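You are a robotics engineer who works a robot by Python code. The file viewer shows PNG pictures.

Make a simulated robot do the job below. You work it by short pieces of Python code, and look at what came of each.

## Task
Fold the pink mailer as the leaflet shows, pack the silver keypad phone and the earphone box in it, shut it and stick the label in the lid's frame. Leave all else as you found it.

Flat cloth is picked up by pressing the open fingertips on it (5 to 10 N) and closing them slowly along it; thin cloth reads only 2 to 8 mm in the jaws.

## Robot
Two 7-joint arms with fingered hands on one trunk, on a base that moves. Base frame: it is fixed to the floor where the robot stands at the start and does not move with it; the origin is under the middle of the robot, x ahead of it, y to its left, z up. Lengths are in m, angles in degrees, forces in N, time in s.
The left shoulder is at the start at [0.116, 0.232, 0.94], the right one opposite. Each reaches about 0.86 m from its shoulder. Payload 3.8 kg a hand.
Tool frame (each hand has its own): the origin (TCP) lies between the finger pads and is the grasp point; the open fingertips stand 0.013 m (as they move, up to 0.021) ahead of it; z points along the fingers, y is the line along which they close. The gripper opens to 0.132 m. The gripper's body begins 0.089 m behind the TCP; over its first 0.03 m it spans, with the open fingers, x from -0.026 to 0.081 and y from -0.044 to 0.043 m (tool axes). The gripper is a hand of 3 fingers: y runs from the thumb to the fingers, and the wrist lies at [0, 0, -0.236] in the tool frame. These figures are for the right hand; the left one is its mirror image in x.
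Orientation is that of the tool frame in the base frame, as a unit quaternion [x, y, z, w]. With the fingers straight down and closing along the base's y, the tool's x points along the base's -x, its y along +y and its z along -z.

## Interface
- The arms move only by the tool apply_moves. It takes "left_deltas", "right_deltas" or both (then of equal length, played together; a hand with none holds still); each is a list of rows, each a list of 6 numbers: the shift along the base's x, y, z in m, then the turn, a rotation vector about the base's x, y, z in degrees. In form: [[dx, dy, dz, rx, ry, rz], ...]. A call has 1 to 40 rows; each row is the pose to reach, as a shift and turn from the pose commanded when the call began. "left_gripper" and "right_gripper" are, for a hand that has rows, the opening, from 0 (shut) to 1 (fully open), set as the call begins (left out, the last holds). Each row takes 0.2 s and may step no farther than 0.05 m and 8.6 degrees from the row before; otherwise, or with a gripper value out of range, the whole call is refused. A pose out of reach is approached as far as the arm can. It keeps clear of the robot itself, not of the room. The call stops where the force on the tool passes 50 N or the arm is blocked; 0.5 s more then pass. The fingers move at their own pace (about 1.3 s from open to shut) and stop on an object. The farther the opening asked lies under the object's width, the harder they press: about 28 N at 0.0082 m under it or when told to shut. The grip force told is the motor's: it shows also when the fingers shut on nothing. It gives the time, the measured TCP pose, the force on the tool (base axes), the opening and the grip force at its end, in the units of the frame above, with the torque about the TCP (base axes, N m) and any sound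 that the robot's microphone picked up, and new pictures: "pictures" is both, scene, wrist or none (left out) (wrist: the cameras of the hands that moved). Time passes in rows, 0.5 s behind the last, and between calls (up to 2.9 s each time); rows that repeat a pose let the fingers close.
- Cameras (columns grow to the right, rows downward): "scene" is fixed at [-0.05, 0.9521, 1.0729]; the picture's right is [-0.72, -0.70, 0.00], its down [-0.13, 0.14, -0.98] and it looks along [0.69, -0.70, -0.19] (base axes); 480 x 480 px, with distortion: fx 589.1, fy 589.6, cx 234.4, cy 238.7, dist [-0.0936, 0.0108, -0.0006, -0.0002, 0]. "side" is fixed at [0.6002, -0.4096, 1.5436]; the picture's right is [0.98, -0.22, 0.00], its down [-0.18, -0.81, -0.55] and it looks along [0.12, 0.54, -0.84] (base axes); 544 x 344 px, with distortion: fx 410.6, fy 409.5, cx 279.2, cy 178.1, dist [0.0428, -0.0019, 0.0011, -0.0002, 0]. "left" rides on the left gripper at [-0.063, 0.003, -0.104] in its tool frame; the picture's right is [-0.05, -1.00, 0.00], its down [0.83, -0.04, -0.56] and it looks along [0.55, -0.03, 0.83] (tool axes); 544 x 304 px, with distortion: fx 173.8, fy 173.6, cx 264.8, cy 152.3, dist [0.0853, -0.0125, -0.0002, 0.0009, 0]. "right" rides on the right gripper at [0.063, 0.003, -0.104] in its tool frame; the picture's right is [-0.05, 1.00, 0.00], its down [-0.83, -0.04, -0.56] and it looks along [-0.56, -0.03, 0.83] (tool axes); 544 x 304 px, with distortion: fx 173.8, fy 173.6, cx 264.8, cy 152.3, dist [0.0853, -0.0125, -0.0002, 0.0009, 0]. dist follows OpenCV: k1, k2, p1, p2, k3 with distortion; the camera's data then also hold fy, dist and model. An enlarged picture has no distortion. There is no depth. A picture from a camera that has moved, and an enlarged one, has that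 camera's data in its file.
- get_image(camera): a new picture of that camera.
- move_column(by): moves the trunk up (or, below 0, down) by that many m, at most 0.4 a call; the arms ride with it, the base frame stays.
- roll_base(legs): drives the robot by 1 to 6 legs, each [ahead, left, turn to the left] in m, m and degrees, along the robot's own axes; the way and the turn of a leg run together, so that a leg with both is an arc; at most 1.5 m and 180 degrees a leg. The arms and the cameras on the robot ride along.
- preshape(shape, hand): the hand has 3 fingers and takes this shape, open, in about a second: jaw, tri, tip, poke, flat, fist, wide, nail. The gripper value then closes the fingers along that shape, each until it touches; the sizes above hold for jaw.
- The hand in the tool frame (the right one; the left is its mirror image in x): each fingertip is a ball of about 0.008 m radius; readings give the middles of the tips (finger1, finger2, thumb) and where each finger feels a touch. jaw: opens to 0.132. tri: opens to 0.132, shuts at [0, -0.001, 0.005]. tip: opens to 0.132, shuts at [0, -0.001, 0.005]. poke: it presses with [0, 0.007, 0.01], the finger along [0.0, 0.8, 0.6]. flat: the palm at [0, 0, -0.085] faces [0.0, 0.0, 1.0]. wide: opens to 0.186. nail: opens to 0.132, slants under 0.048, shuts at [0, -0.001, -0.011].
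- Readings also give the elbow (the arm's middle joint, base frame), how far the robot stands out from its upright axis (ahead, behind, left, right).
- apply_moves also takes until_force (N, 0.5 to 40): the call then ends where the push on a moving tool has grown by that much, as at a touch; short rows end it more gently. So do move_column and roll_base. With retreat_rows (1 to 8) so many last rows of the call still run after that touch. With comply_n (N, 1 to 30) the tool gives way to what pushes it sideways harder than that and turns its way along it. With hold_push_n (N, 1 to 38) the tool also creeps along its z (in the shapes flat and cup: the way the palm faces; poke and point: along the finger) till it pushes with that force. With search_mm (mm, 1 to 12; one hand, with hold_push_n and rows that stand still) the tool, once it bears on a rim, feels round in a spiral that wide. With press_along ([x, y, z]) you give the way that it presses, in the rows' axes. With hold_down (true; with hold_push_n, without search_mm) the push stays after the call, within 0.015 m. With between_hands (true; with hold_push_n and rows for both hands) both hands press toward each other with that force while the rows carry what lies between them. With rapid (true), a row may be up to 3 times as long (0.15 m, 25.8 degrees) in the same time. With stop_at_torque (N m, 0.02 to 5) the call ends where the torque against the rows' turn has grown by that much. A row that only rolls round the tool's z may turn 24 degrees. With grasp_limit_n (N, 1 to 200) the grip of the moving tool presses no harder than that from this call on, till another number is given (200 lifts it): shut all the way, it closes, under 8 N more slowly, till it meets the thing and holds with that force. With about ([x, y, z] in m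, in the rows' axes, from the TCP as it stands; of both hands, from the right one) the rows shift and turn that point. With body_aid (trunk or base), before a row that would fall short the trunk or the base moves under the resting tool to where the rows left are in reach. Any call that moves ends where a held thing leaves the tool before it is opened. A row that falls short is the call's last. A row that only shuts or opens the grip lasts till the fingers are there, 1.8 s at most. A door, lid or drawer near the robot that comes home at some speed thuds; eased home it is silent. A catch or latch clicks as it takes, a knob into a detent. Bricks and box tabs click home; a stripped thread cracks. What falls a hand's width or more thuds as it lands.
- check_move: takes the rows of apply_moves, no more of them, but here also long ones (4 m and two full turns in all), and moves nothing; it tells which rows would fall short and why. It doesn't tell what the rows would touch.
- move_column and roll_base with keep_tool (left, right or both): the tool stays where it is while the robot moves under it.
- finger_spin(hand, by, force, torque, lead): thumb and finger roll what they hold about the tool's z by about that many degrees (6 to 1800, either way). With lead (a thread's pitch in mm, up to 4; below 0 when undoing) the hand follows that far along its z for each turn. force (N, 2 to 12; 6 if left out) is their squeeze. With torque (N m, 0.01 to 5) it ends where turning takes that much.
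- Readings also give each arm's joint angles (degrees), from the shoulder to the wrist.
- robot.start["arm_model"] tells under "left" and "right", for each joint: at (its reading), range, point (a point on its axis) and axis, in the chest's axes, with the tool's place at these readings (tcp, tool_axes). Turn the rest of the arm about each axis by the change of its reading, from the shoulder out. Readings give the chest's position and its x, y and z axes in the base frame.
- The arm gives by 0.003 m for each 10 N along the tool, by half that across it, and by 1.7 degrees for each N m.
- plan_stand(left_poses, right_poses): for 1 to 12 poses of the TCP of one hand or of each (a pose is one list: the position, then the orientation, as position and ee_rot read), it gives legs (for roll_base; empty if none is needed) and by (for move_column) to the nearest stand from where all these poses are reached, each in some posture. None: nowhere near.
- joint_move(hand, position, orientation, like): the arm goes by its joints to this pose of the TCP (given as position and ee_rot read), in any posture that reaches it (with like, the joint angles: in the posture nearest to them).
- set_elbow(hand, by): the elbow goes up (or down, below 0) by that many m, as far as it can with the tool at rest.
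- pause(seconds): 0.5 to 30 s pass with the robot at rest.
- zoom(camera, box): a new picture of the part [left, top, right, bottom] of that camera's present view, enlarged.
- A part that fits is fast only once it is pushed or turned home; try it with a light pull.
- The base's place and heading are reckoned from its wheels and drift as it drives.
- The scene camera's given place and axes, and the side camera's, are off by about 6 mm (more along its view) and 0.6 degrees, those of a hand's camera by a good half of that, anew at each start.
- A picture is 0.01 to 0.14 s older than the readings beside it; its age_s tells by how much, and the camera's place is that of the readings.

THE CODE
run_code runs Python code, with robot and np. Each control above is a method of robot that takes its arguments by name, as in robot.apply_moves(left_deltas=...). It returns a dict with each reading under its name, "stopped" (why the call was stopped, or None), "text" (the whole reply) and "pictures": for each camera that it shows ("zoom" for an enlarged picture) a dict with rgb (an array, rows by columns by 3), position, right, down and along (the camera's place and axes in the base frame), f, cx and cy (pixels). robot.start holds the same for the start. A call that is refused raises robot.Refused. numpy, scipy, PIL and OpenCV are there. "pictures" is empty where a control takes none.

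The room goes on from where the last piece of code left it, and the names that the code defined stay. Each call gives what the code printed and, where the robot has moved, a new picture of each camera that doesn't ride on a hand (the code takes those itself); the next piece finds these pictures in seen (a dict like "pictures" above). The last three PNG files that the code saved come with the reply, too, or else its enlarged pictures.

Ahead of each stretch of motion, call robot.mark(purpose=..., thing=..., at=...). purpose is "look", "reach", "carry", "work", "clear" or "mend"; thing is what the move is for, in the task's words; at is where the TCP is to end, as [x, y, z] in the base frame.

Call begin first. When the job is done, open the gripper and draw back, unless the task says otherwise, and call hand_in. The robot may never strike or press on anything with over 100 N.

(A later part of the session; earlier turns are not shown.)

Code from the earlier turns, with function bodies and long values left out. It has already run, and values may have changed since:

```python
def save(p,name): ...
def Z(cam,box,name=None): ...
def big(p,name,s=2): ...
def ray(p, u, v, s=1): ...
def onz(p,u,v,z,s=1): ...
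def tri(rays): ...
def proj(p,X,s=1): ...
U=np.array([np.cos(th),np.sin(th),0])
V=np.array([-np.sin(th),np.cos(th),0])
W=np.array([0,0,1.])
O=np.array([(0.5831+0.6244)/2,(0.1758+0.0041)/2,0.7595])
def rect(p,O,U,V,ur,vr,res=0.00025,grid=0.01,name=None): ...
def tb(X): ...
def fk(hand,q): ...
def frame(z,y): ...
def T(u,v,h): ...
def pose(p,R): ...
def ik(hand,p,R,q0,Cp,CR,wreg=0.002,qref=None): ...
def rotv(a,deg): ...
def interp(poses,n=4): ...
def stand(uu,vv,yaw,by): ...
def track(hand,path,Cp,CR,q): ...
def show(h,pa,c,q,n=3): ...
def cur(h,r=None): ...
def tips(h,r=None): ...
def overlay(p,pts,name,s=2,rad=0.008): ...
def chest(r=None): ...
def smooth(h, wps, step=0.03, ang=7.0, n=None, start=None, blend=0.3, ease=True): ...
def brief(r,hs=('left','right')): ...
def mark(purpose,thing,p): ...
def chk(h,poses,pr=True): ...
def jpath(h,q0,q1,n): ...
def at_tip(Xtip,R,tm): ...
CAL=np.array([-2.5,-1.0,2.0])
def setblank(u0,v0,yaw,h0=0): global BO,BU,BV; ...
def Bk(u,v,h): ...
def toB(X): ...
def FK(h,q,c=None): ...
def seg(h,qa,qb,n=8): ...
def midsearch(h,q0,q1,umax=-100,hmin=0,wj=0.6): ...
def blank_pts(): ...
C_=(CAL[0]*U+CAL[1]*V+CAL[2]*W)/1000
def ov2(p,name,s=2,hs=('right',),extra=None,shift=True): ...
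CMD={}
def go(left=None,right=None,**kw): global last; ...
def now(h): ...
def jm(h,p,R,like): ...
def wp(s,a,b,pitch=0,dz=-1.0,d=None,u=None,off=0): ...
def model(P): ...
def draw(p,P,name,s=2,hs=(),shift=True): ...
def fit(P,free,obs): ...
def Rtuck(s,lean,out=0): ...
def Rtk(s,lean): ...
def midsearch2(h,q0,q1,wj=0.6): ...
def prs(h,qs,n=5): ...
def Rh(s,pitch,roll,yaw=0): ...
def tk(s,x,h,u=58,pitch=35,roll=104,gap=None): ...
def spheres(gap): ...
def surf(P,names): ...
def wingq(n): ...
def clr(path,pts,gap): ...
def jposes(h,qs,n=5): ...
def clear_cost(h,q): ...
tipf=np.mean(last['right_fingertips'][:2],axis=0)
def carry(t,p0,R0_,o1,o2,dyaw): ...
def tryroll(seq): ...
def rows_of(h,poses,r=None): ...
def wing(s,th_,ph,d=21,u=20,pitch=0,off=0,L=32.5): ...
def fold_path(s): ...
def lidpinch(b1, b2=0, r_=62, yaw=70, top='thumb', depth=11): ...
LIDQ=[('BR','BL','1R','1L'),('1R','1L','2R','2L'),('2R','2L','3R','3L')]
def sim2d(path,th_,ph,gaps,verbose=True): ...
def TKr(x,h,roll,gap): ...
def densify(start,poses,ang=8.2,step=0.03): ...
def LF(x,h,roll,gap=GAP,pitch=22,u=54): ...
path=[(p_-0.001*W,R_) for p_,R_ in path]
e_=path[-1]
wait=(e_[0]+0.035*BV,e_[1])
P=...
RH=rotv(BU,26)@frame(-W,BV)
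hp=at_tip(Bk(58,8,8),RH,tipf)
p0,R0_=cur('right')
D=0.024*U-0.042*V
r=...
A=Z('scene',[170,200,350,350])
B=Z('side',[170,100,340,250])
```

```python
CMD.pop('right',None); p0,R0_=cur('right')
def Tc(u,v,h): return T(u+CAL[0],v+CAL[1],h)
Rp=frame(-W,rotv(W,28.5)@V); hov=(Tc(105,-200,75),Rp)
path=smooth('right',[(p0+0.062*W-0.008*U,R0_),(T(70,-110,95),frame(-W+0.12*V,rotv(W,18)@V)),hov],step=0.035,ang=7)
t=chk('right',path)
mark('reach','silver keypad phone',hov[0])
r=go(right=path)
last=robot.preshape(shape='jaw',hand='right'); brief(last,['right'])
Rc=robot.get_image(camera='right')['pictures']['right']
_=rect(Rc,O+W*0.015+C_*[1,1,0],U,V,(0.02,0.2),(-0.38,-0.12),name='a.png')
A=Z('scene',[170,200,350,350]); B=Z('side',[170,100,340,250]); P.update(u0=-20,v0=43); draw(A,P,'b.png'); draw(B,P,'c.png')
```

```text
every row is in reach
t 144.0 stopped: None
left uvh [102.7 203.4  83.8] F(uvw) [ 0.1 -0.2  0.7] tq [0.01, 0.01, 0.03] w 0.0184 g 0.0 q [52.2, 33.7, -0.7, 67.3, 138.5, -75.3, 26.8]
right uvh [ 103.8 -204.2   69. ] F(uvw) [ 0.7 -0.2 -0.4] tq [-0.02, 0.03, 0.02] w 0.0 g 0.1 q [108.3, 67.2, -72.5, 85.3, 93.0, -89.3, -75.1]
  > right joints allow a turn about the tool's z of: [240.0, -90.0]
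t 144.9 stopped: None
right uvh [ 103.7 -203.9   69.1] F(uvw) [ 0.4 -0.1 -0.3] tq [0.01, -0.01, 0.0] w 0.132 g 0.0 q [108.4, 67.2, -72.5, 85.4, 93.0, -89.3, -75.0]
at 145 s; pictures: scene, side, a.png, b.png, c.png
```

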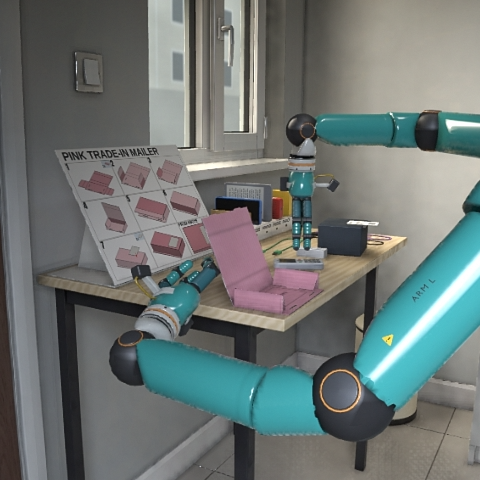

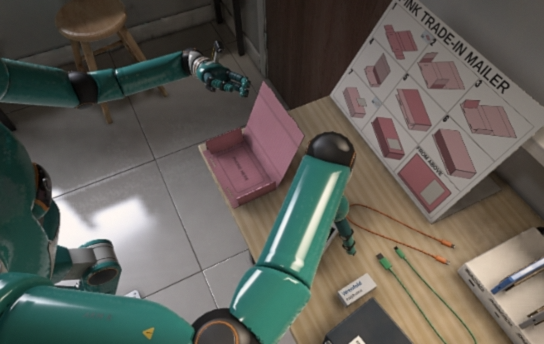

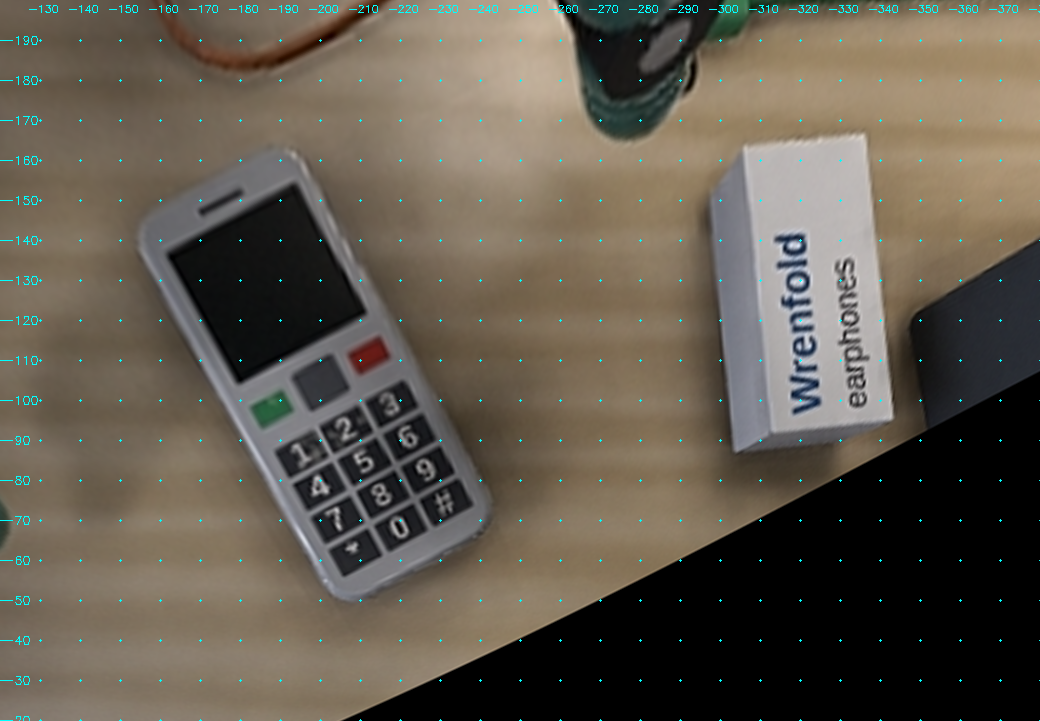

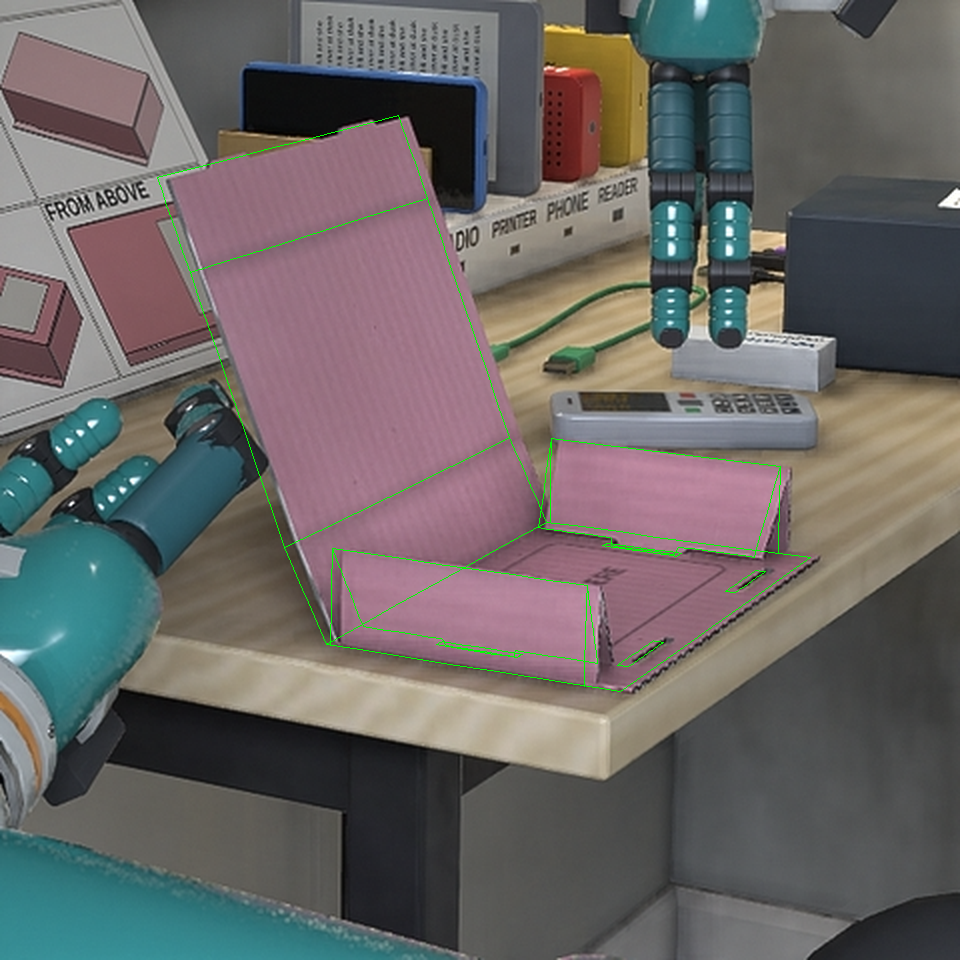

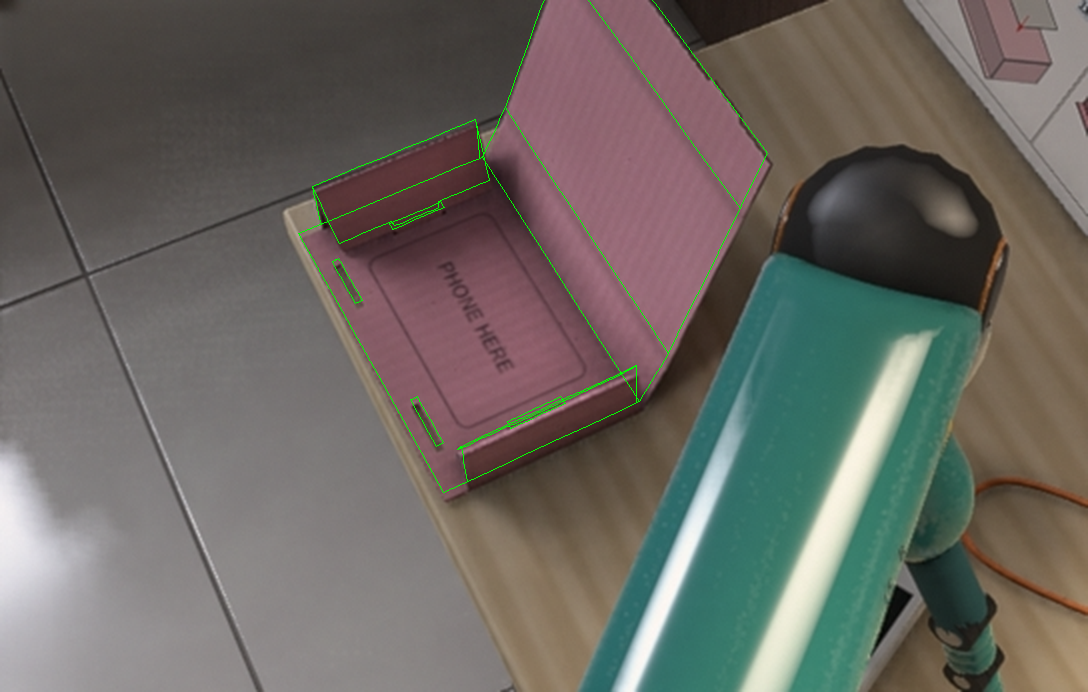

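```python
P=fit(P,['u0','v0','yaw','b1','b2'],[(A,2,'FL',(632,689)),(A,2,'FR',(820,557)),(A,2,'BL',(335,642)),(A,2,'3L',(168,178)),(A,2,'3R',(409,116)),(A,2,'1L',(292,543)),(B,2,'FL',(302,234)),(B,2,'FR',(448,500)),(B,2,'3R',(770,164))])
setblank(P['u0'],P['v0'],P['yaw'])
CMD.pop('right',None)
Rp=frame(-W,rotv(W,28.3)@V); gp=lambda h:(Tc(105.8,-199.5,h),Rp)
mark('reach','silver keypad phone',gp(16)[0])
r=go(right=smooth('right',[gp(23)],step=0.016),right_gripper=0.5)
r=go(right=[gp(h) for h in (19,16,13,11)],until_force=2.5,pictures='wrist'); print(r['right_fingertips'])
big(Z('scene',[265,225,335,285]),'a.png'); big(r['pictures']['right'],'b.png')
```

```text
{'u0': -20.8, 'v0': 38.6, 'yaw': 2.4, 'thR': 90, 'phR': 151, 'thL': 92, 'phL': 150, 'b1': 62.0, 'b2': 6.7} res mm [-1.7 -0.4 -0.8 -0.7 -0.1 -0.6 -0.3 -0.8 -0.2 -1.  -0.1  0.5 -0.7  2.8
 -1.9  0.3  0.  -0.6]
t 146.4 stopped: None
left uvh [102.7 203.3  83.8] F(uvw) [ 0.4  0.  -1. ] tq [-0.03, 0.0, -0.02] w 0.0184 g 0.1 q [52.2, 33.7, -0.7, 67.3, 138.5, -75.3, 26.8]
right uvh [ 102.1 -199.6   21.9] F(uvw) [-0.2 -0.6  0.4] tq [-0.01, -0.03, -0.02] w 0.0706 g 0.0 q [103.7, 65.5, -73.0, 84.9, 90.9, -84.9, -74.9]
  > right joints allow a turn about the tool's z of: [240.0, -90.0]
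t 147.7 stopped: stopped in row 4 (right hand): the force on the tool changed by as much as was asked; the commanded pose now lies on the row's line, as far along as the tool got
left uvh [102.7 203.4  83.7] F(uvw) [ 0.9 -0.5  0.1] tq [0.03, -0.03, 0.02] w 0.0184 g 0.0 q [52.2, 33.7, -0.7, 67.3, 138.5, -75.3, 26.8]
right uvh [ 102.5 -200.    15.9] F(uvw) [0.7 0.  0.9] tq [-0.02, 0.02, -0.01] w 0.0662 g 0.0 q [102.9, 65.1, -73.0, 84.7, 90.4, -84.2, -74.9]
  > right_touch: [-, [-0.0132, 0.0424, 0.0146], -]
  > right joints allow a turn about the tool's z of: [240.0, -90.0]
  > stopped in row 4 (right hand): the force on the tool changed by as much as was asked; the commanded pose now lies on the row's line, as far along as the tool got
[[0.0126, 0.0412, 0.0049], [-0.0118, 0.0413, 0.0048], [-0.0004, -0.0438, 0.0049]]
at 148 s; pictures: scene, side, a.png, b.png
```

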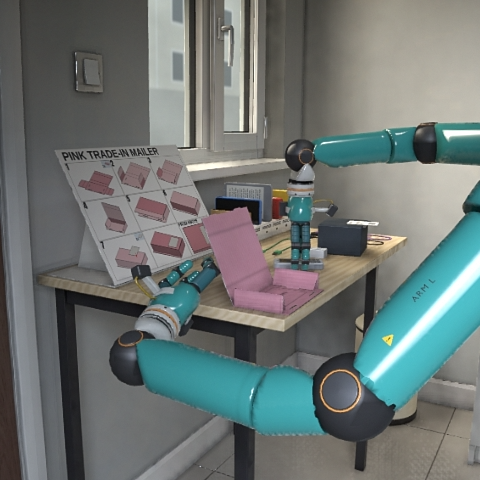

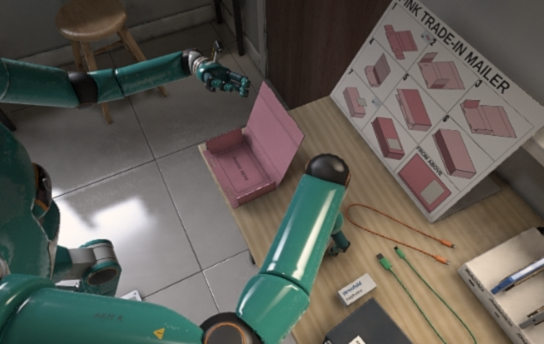

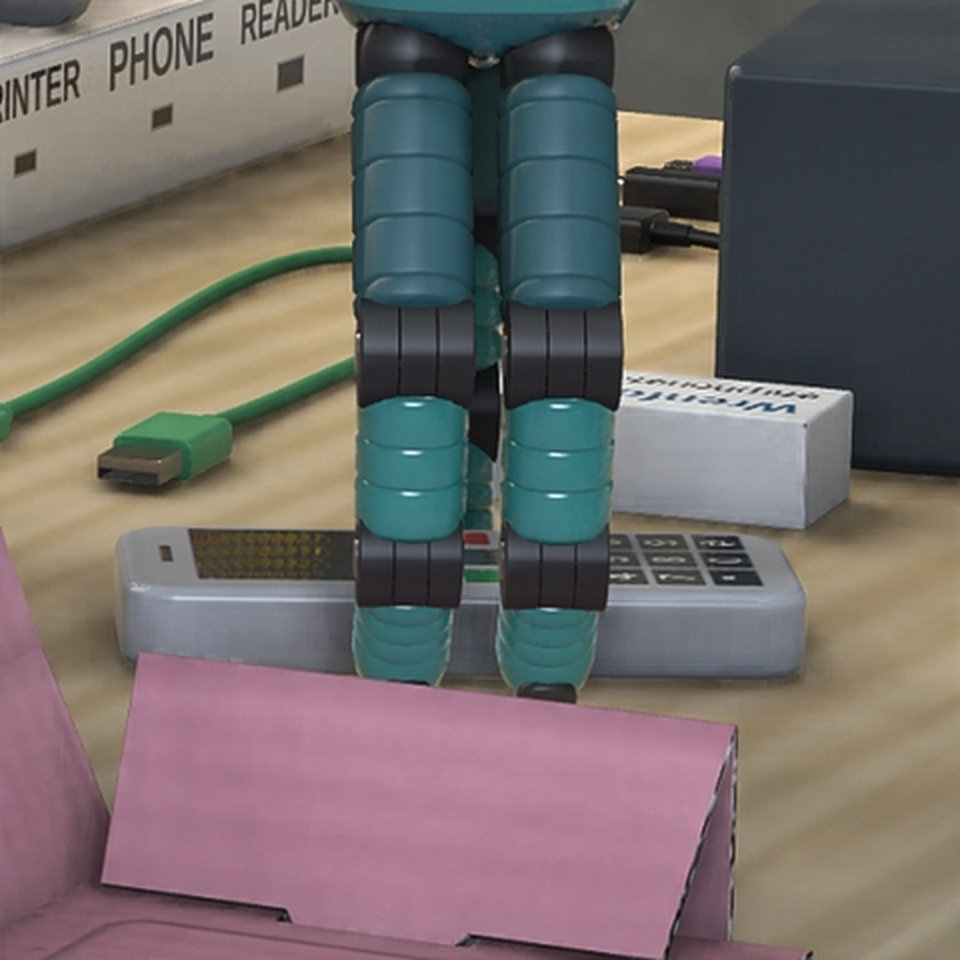

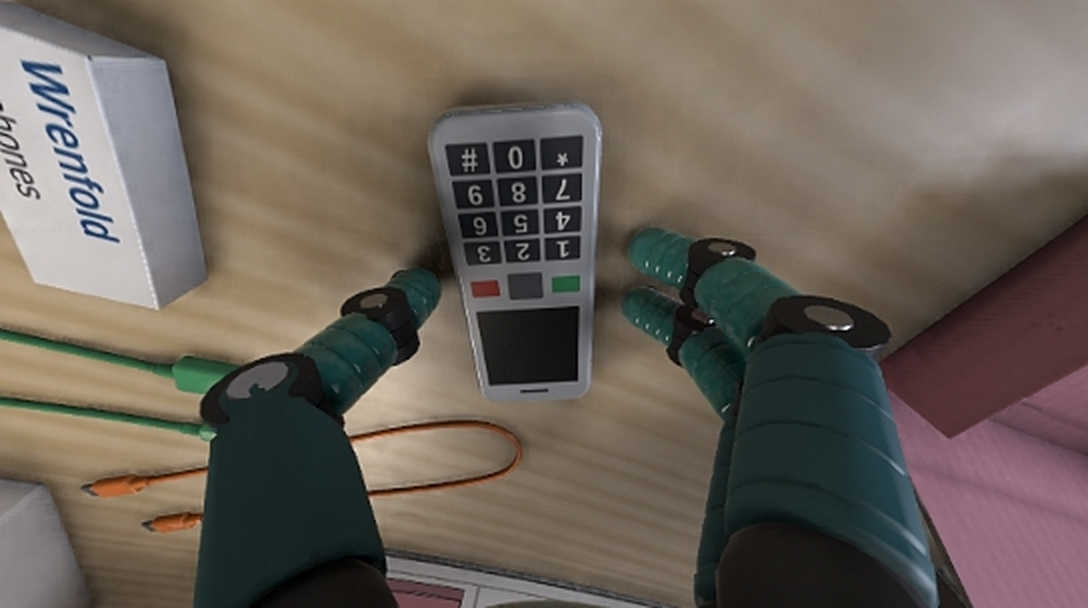

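```python
p0,R0_=cur('right'); g=(p0+0.0013*W-0.001*(rotv(W,28.3)@V),Rp)
r=go(right=[g]*4,right_gripper=0.0,grasp_limit_n=14); print(r['right_fingertips'])
hgrip=tb(cur('right')[0])[2]
if r['right_grip_width']>0.038 and r['right_grasp_force']>8:
    place=lambda h:(Bk(45.5,0,h),frame(-W,-BU))
    mark('carry','silver keypad phone',place(16)[0])
    r=go(right=smooth('right',[(g[0]+0.03*W,Rp)],start=g,step=0.014),pictures='wrist'); print(r['right_fingertips'])
    big(Z('scene',[265,215,335,285]),'a.png'); big(r['pictures']['right'],'b.png')
```

```text
t 149.0 stopped: None
left uvh [102.7 203.4  83.7] F(uvw) [ 0.5 -0.6 -0.1] tq [-0.04, 0.01, -0.01] w 0.0184 g 0.0 q [52.2, 33.7, -0.7, 67.3, 138.5, -75.3, 26.8]
right uvh [ 102.8 -201.2   15.8] F(uvw) [0.4 0.4 0.1] tq [0.01, -0.01, 0.02] w 0.0439 g 14.0 q [102.9, 65.3, -72.9, 84.8, 90.4, -84.3, -75.0]
  > left_mean force: [-0.21, 0.08, 0.2]
  > right_mean force: [0.11, 0.07, -0.11]
  > right_touch: [[0.0109, 0.0233, 0.0052], [-0.0119, 0.0232, 0.005], [-0.0004, -0.025, 0.0035]]
  > right joints allow a turn about the tool's z of: [240.0, -90.0]
[[0.0113, 0.0286, 0.0052], [-0.012, 0.03, 0.0049], [-0.0007, -0.0319, 0.0043]]
t 150.1 stopped: None
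left uvh [102.8 203.4  83.7] F(uvw) [0.1 0.7 0.4] tq [0.04, 0.03, 0.01] w 0.0184 g 0.0 q [52.2, 33.7, -0.7, 67.3, 138.5, -75.3, 26.8]
right uvh [ 103.3 -200.1   48.6] F(uvw) [-0.8 -0.1 -1.1] tq [0.0, 0.03, 0.0] w 0.0439 g 13.9 q [105.4, 66.2, -71.3, 85.0, 91.9, -87.8, -75.0]
  > right_touch: [[0.0106, 0.0247, 0.0046], [-0.0122, 0.0238, 0.005], [-0.0002, -0.0243, 0.0039]]
  > right joints allow a turn about the tool's z of: [240.0, -90.0]
[[0.0113, 0.0286, 0.0052], [-0.0126, 0.0291, 0.005], [0.0004, -0.0298, 0.004]]
at 150 s; pictures: scene, side, a.png, b.png
```

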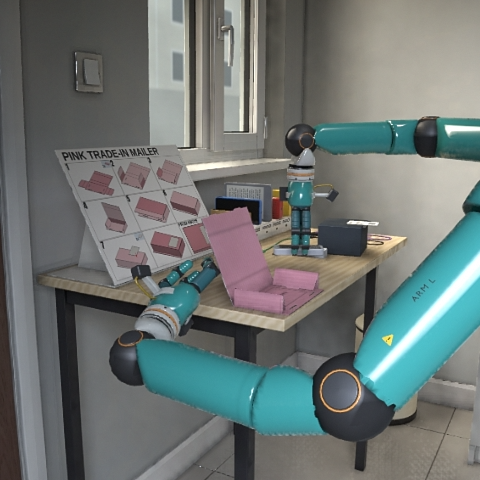

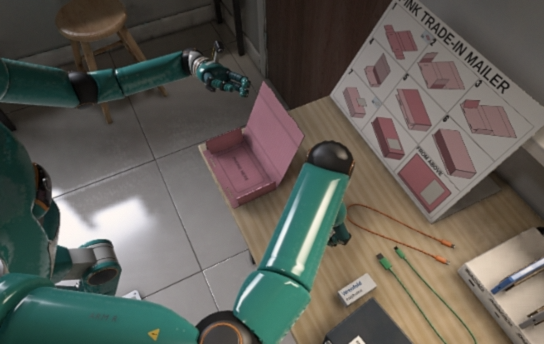

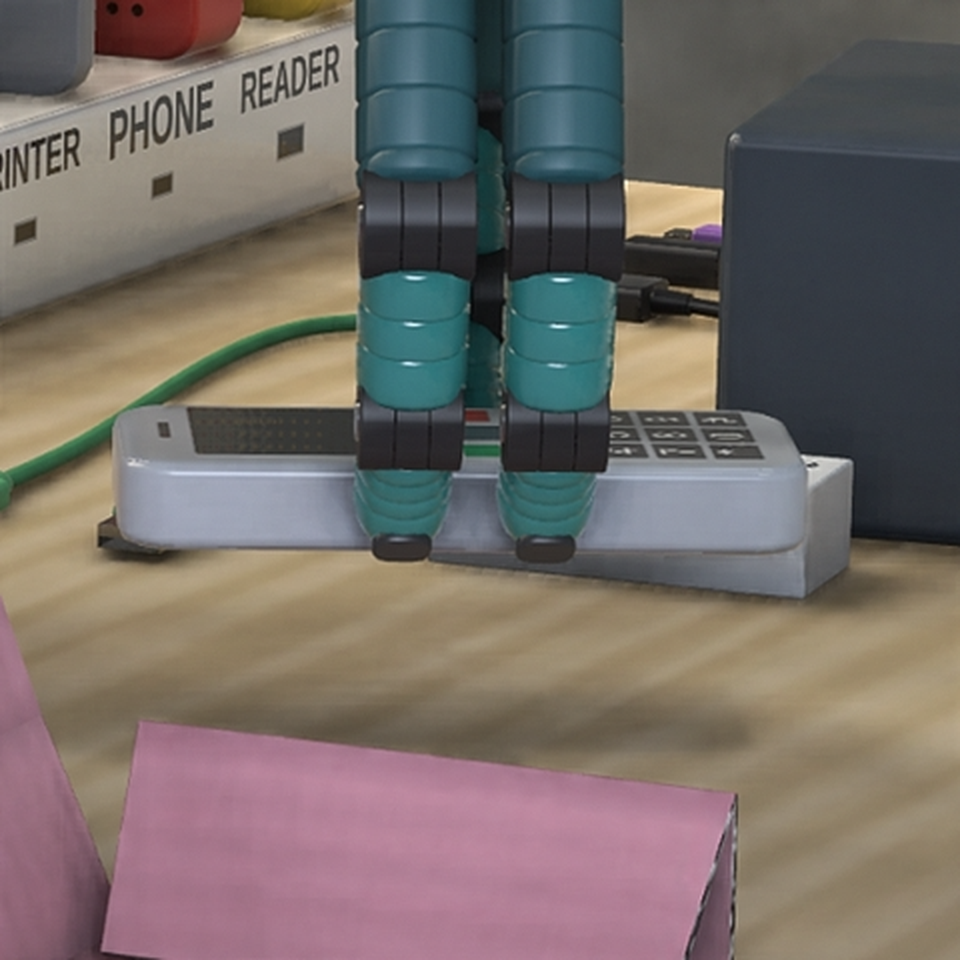

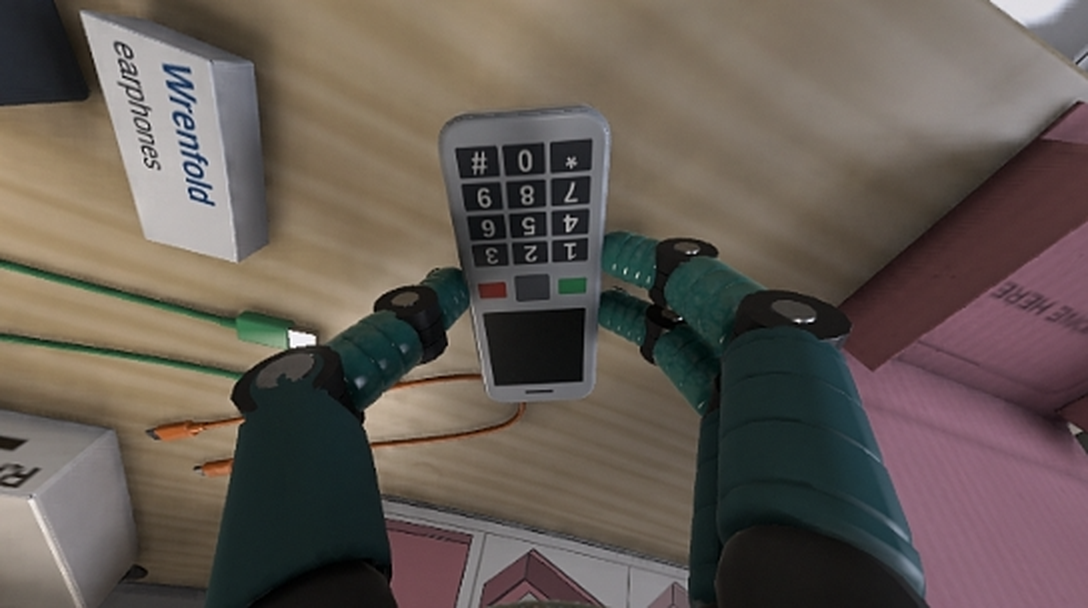

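```python
place=lambda h,u=45.5,v=0:(Bk(u,v,h),frame(-W,-BU))
path=smooth('right',[(T(72,-150,74),frame(-W,rotv(W,58)@V)),(Bk(46,-25,72),frame(-W,-BU)),place(26)],start=now('right'),step=0.03,ang=7.5,blend=0.5)
def boxpts(p,R,half,cz):
    return [p+R@np.array([sx*half[0],sy*half[1],cz+sz*half[2]]) for sx in (-1,-0.5,0,0.5,1) for sy in (-1,1) for sz in (-1,1)]
obst=surf(P,wingq('L')+wingq('R')+LIDQ)
print([int(1000*min(np.linalg.norm(obst-x,axis=1).min() for x in boxpts(p_,R_,(0.053,0.023,0.0073),0.0075))) for p_,R_ in path]); print(clr(path,obst,0.06))
t=chk('right',path)
if 'every' in t:
    mark('carry','silver keypad phone',place(15)[0])
    r=go(right=path,pictures='wrist'); print(toB(cur('right')[0]))
    draw(r['pictures']['right'],P,'a.png',shift=False); big(Z('scene',[220,240,330,335]),'b.png'); big(Z('side',[190,110,300,220]),'c.png')
```

```text
[104, 86, 71, 58, 38, 24, 22, 24, 24, 21, 20, 20, 19]
[87, 85, 81, 74, 60, 40, 26, 20, 19, 24, 22, 15, 13]
every row is in reach
t 153.2 stopped: None
left uvh [102.7 203.4  83.7] F(uvw) [-0.2  0.6  0.4] tq [0.01, -0.01, -0.01] w 0.0184 g 0.0 q [52.2, 33.7, -0.7, 67.4, 138.5, -75.2, 26.9]
right uvh [21.  39.1 29.4] F(uvw) [-0.2 -0.1  0. ] tq [-0.01, -0.03, 0.0] w 0.0437 g 14.1 q [111.6, 39.8, -74.6, 92.1, 87.8, -87.9, -105.4]
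  > right_touch: [[0.0101, 0.0242, 0.0044], [-0.011, 0.0239, 0.0052], [0.0, -0.0239, 0.004]]
  > right joints allow a turn about the tool's z of: [280.0, -60.0]
[44.3081 -0.3643 27.4   ]
at 153 s; pictures: scene, side, a.png, b.png, c.png
```

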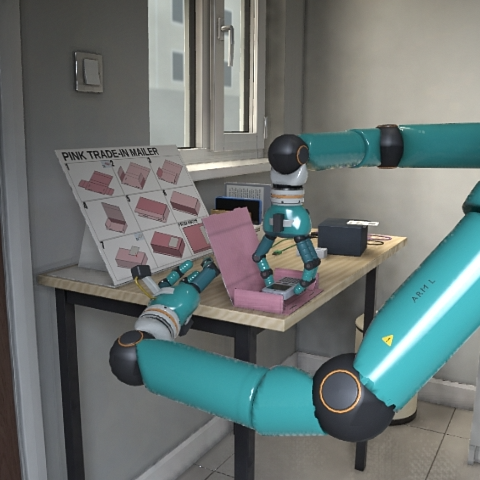

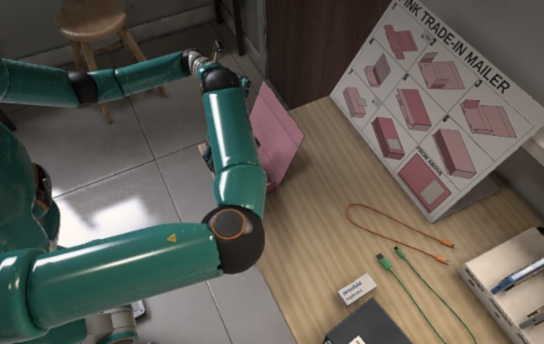

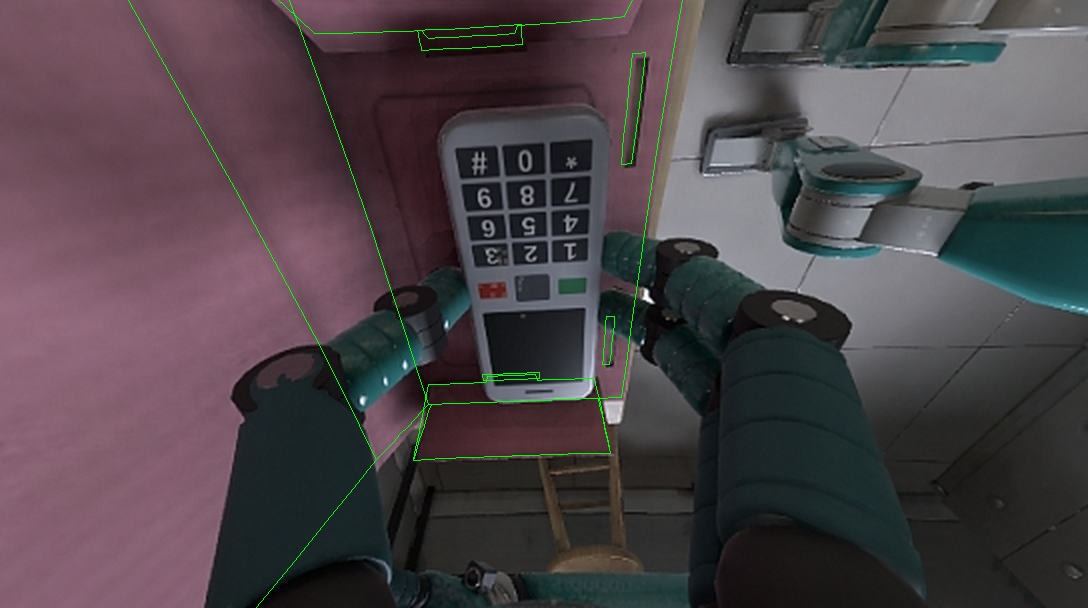

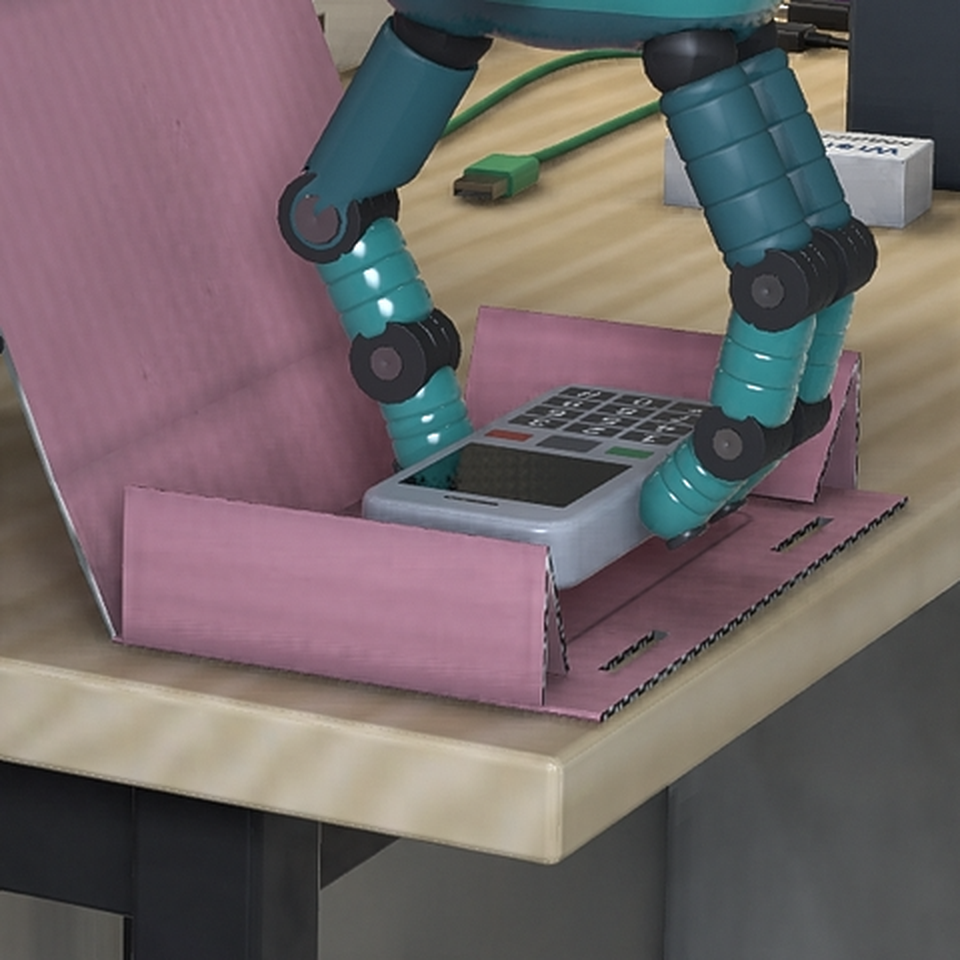

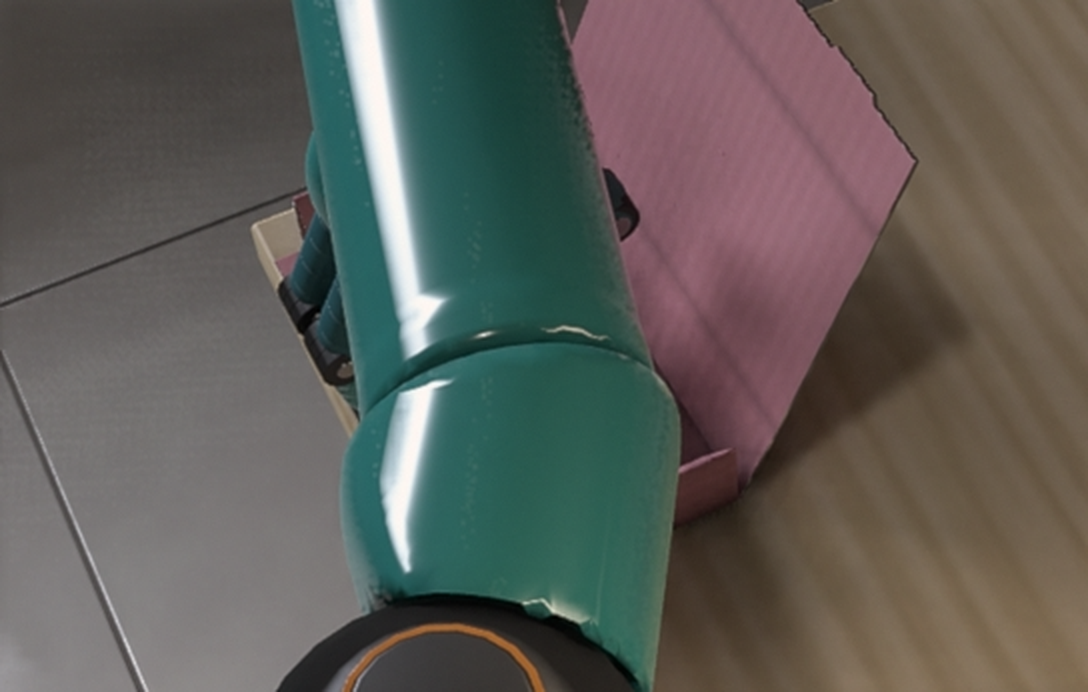

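```python
import inspect
print(P)
print(toB(cur('right')[0]), toB(now('right')[0]))
pr=robot.get_image(camera='right')['pictures']['right']; big(pr,'r.png')
ps=robot.get_image(camera='side')['pictures']['side']; big(ps,'s.png')
pc=robot.get_image(camera='scene')['pictures']['scene']; big(pc,'c.png')
```

```text
{'u0': -20.813493561051054, 'v0': 38.573974664623336, 'yaw': 2.3841147404090304, 'thR': 90, 'phR': 151, 'thL': 92, 'phL': 150, 'b1': 61.958950538630994, 'b2': 6.708476708901237}
[44.3081 -0.3643 27.4   ] [45.5 -0.  26. ]
at 153 s; pictures: r.png, s.png, c.png
```

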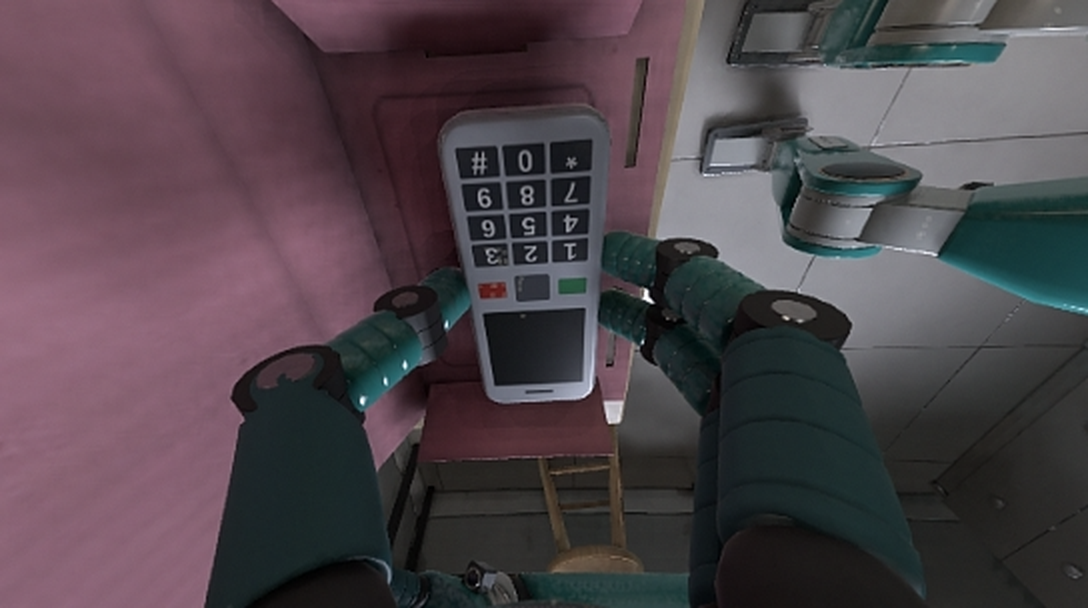

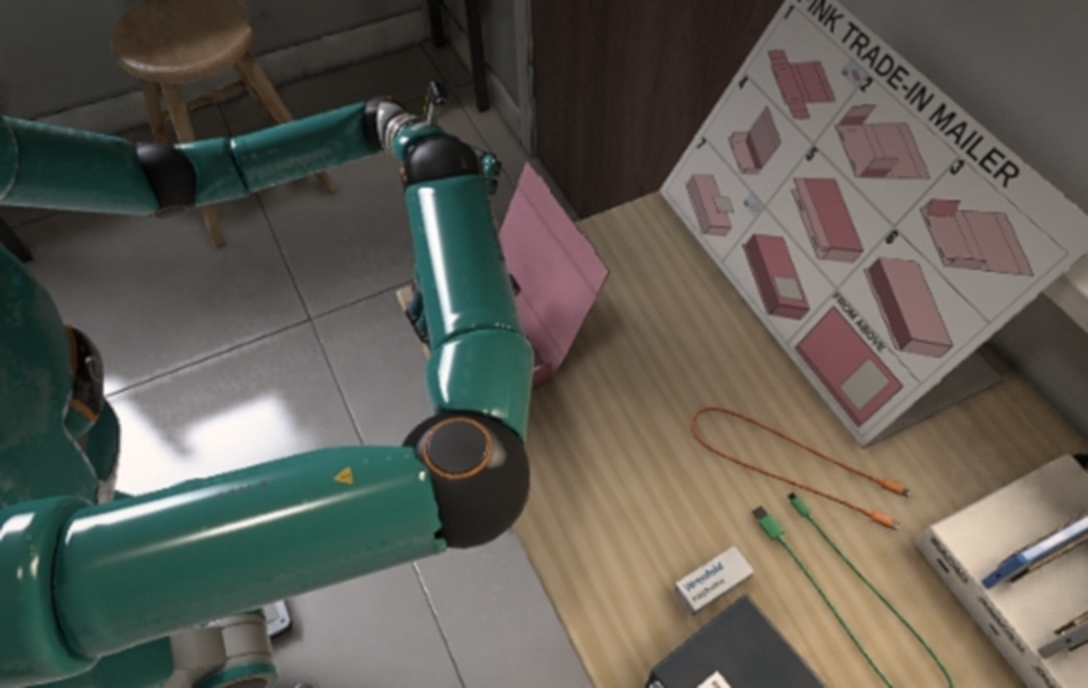

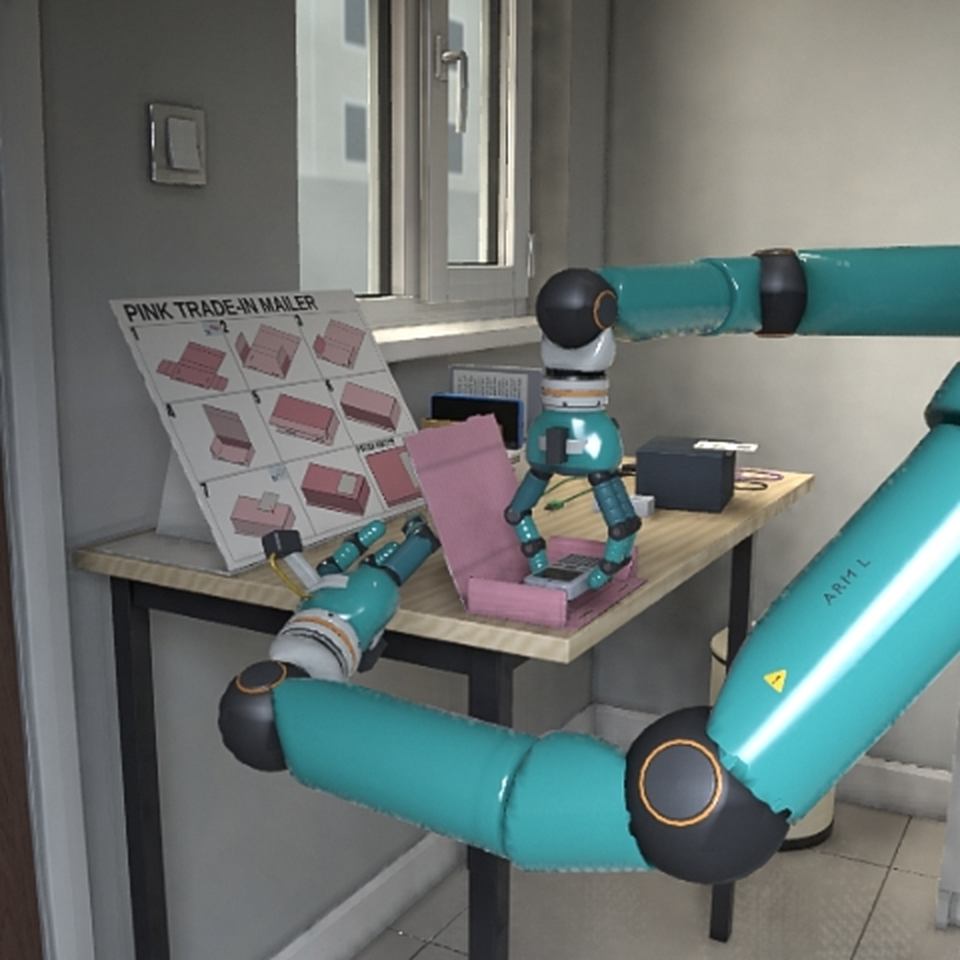

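```python
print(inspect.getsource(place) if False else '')
tg=place(13.5,46.0,0)
mark('carry','silver keypad phone',tg[0])
path=[place(21,46.0,0),place(18,46.0,0),place(16,46.0,0),place(14.7,46.0,0),place(13.5,46,0)]
r=go(right=path,until_force=2.5,pictures='wrist')
print(toB(cur('right')[0]))
big(r['pictures']['right'],'r.png')
```

```text
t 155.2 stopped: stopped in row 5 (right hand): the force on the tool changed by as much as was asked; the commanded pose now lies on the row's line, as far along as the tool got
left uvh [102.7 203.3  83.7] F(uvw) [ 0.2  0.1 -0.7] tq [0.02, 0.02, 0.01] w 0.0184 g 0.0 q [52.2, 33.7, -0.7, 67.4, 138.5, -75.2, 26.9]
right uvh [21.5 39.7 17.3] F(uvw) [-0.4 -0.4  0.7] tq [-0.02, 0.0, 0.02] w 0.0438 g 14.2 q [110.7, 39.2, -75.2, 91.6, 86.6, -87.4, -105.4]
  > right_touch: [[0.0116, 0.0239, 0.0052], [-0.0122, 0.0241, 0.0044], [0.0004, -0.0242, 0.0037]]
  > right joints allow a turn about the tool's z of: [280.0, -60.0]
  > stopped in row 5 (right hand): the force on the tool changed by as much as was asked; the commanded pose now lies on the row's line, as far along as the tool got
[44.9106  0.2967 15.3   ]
at 155 s; pictures: scene, side, r.png
```

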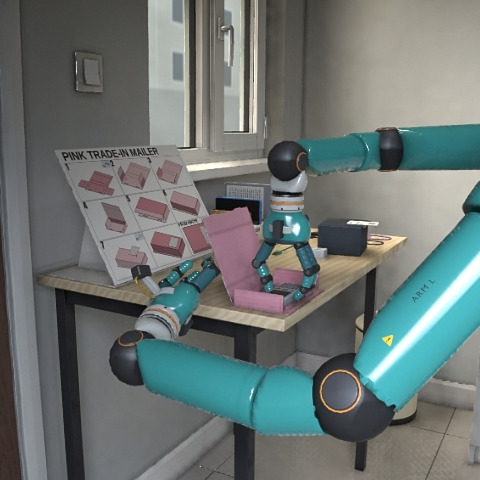

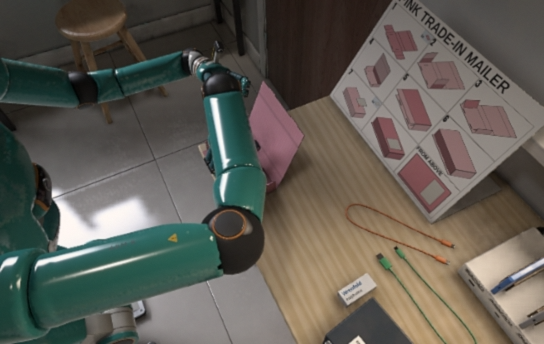

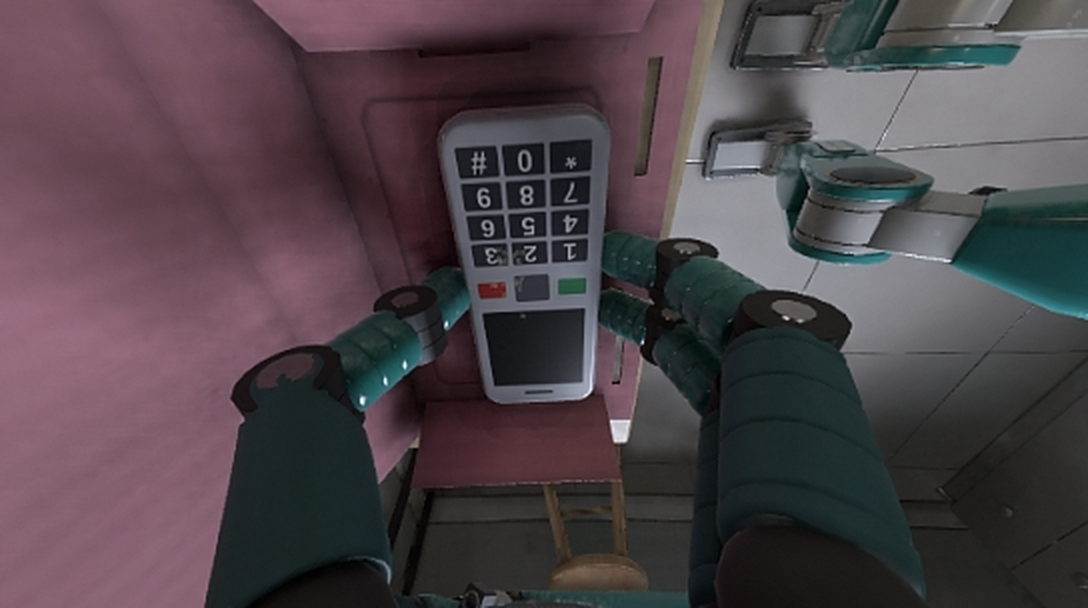

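```python
p0,R0=cur('right')
CMD['right']=(p0,R0)
# plan first (no motion)
ax=rotv(W,6)@U
Rg=frame(-W,-ax)
ebp=lambda h,u=127.3,v=-321.5: (Tc(u,v,h),Rg)
up=[(p0+W*0.001,R0),(p0+W*0.0015,R0),(p0+W*0.004,R0),(p0+W*0.015,R0),(p0+W*0.035,R0),(p0+W*0.058,R0)]
trav=smooth('right',[(Bk(55,-110,105),R0),ebp(118,120,-300),ebp(75)],start=up[-1],step=0.04)
print(len(trav)); chk('right',up+trav+[ebp(45),ebp(17)])
ps=robot.get_image(camera='side')['pictures']['side']
z=Z('side',[310,250,430,344]); 
rect(z,T(0,0,18.5),U,V,(0.02,0.19),(-0.42,-0.28),res=0.0002,name='a.png')
rect(z,T(0,0,72),U,V,(0.0,0.19),(-0.44,-0.28),res=0.0002,name='b.png')
```

```text
12
every row is in reach
at 155 s; pictures: scene, side, a.png, b.png
```

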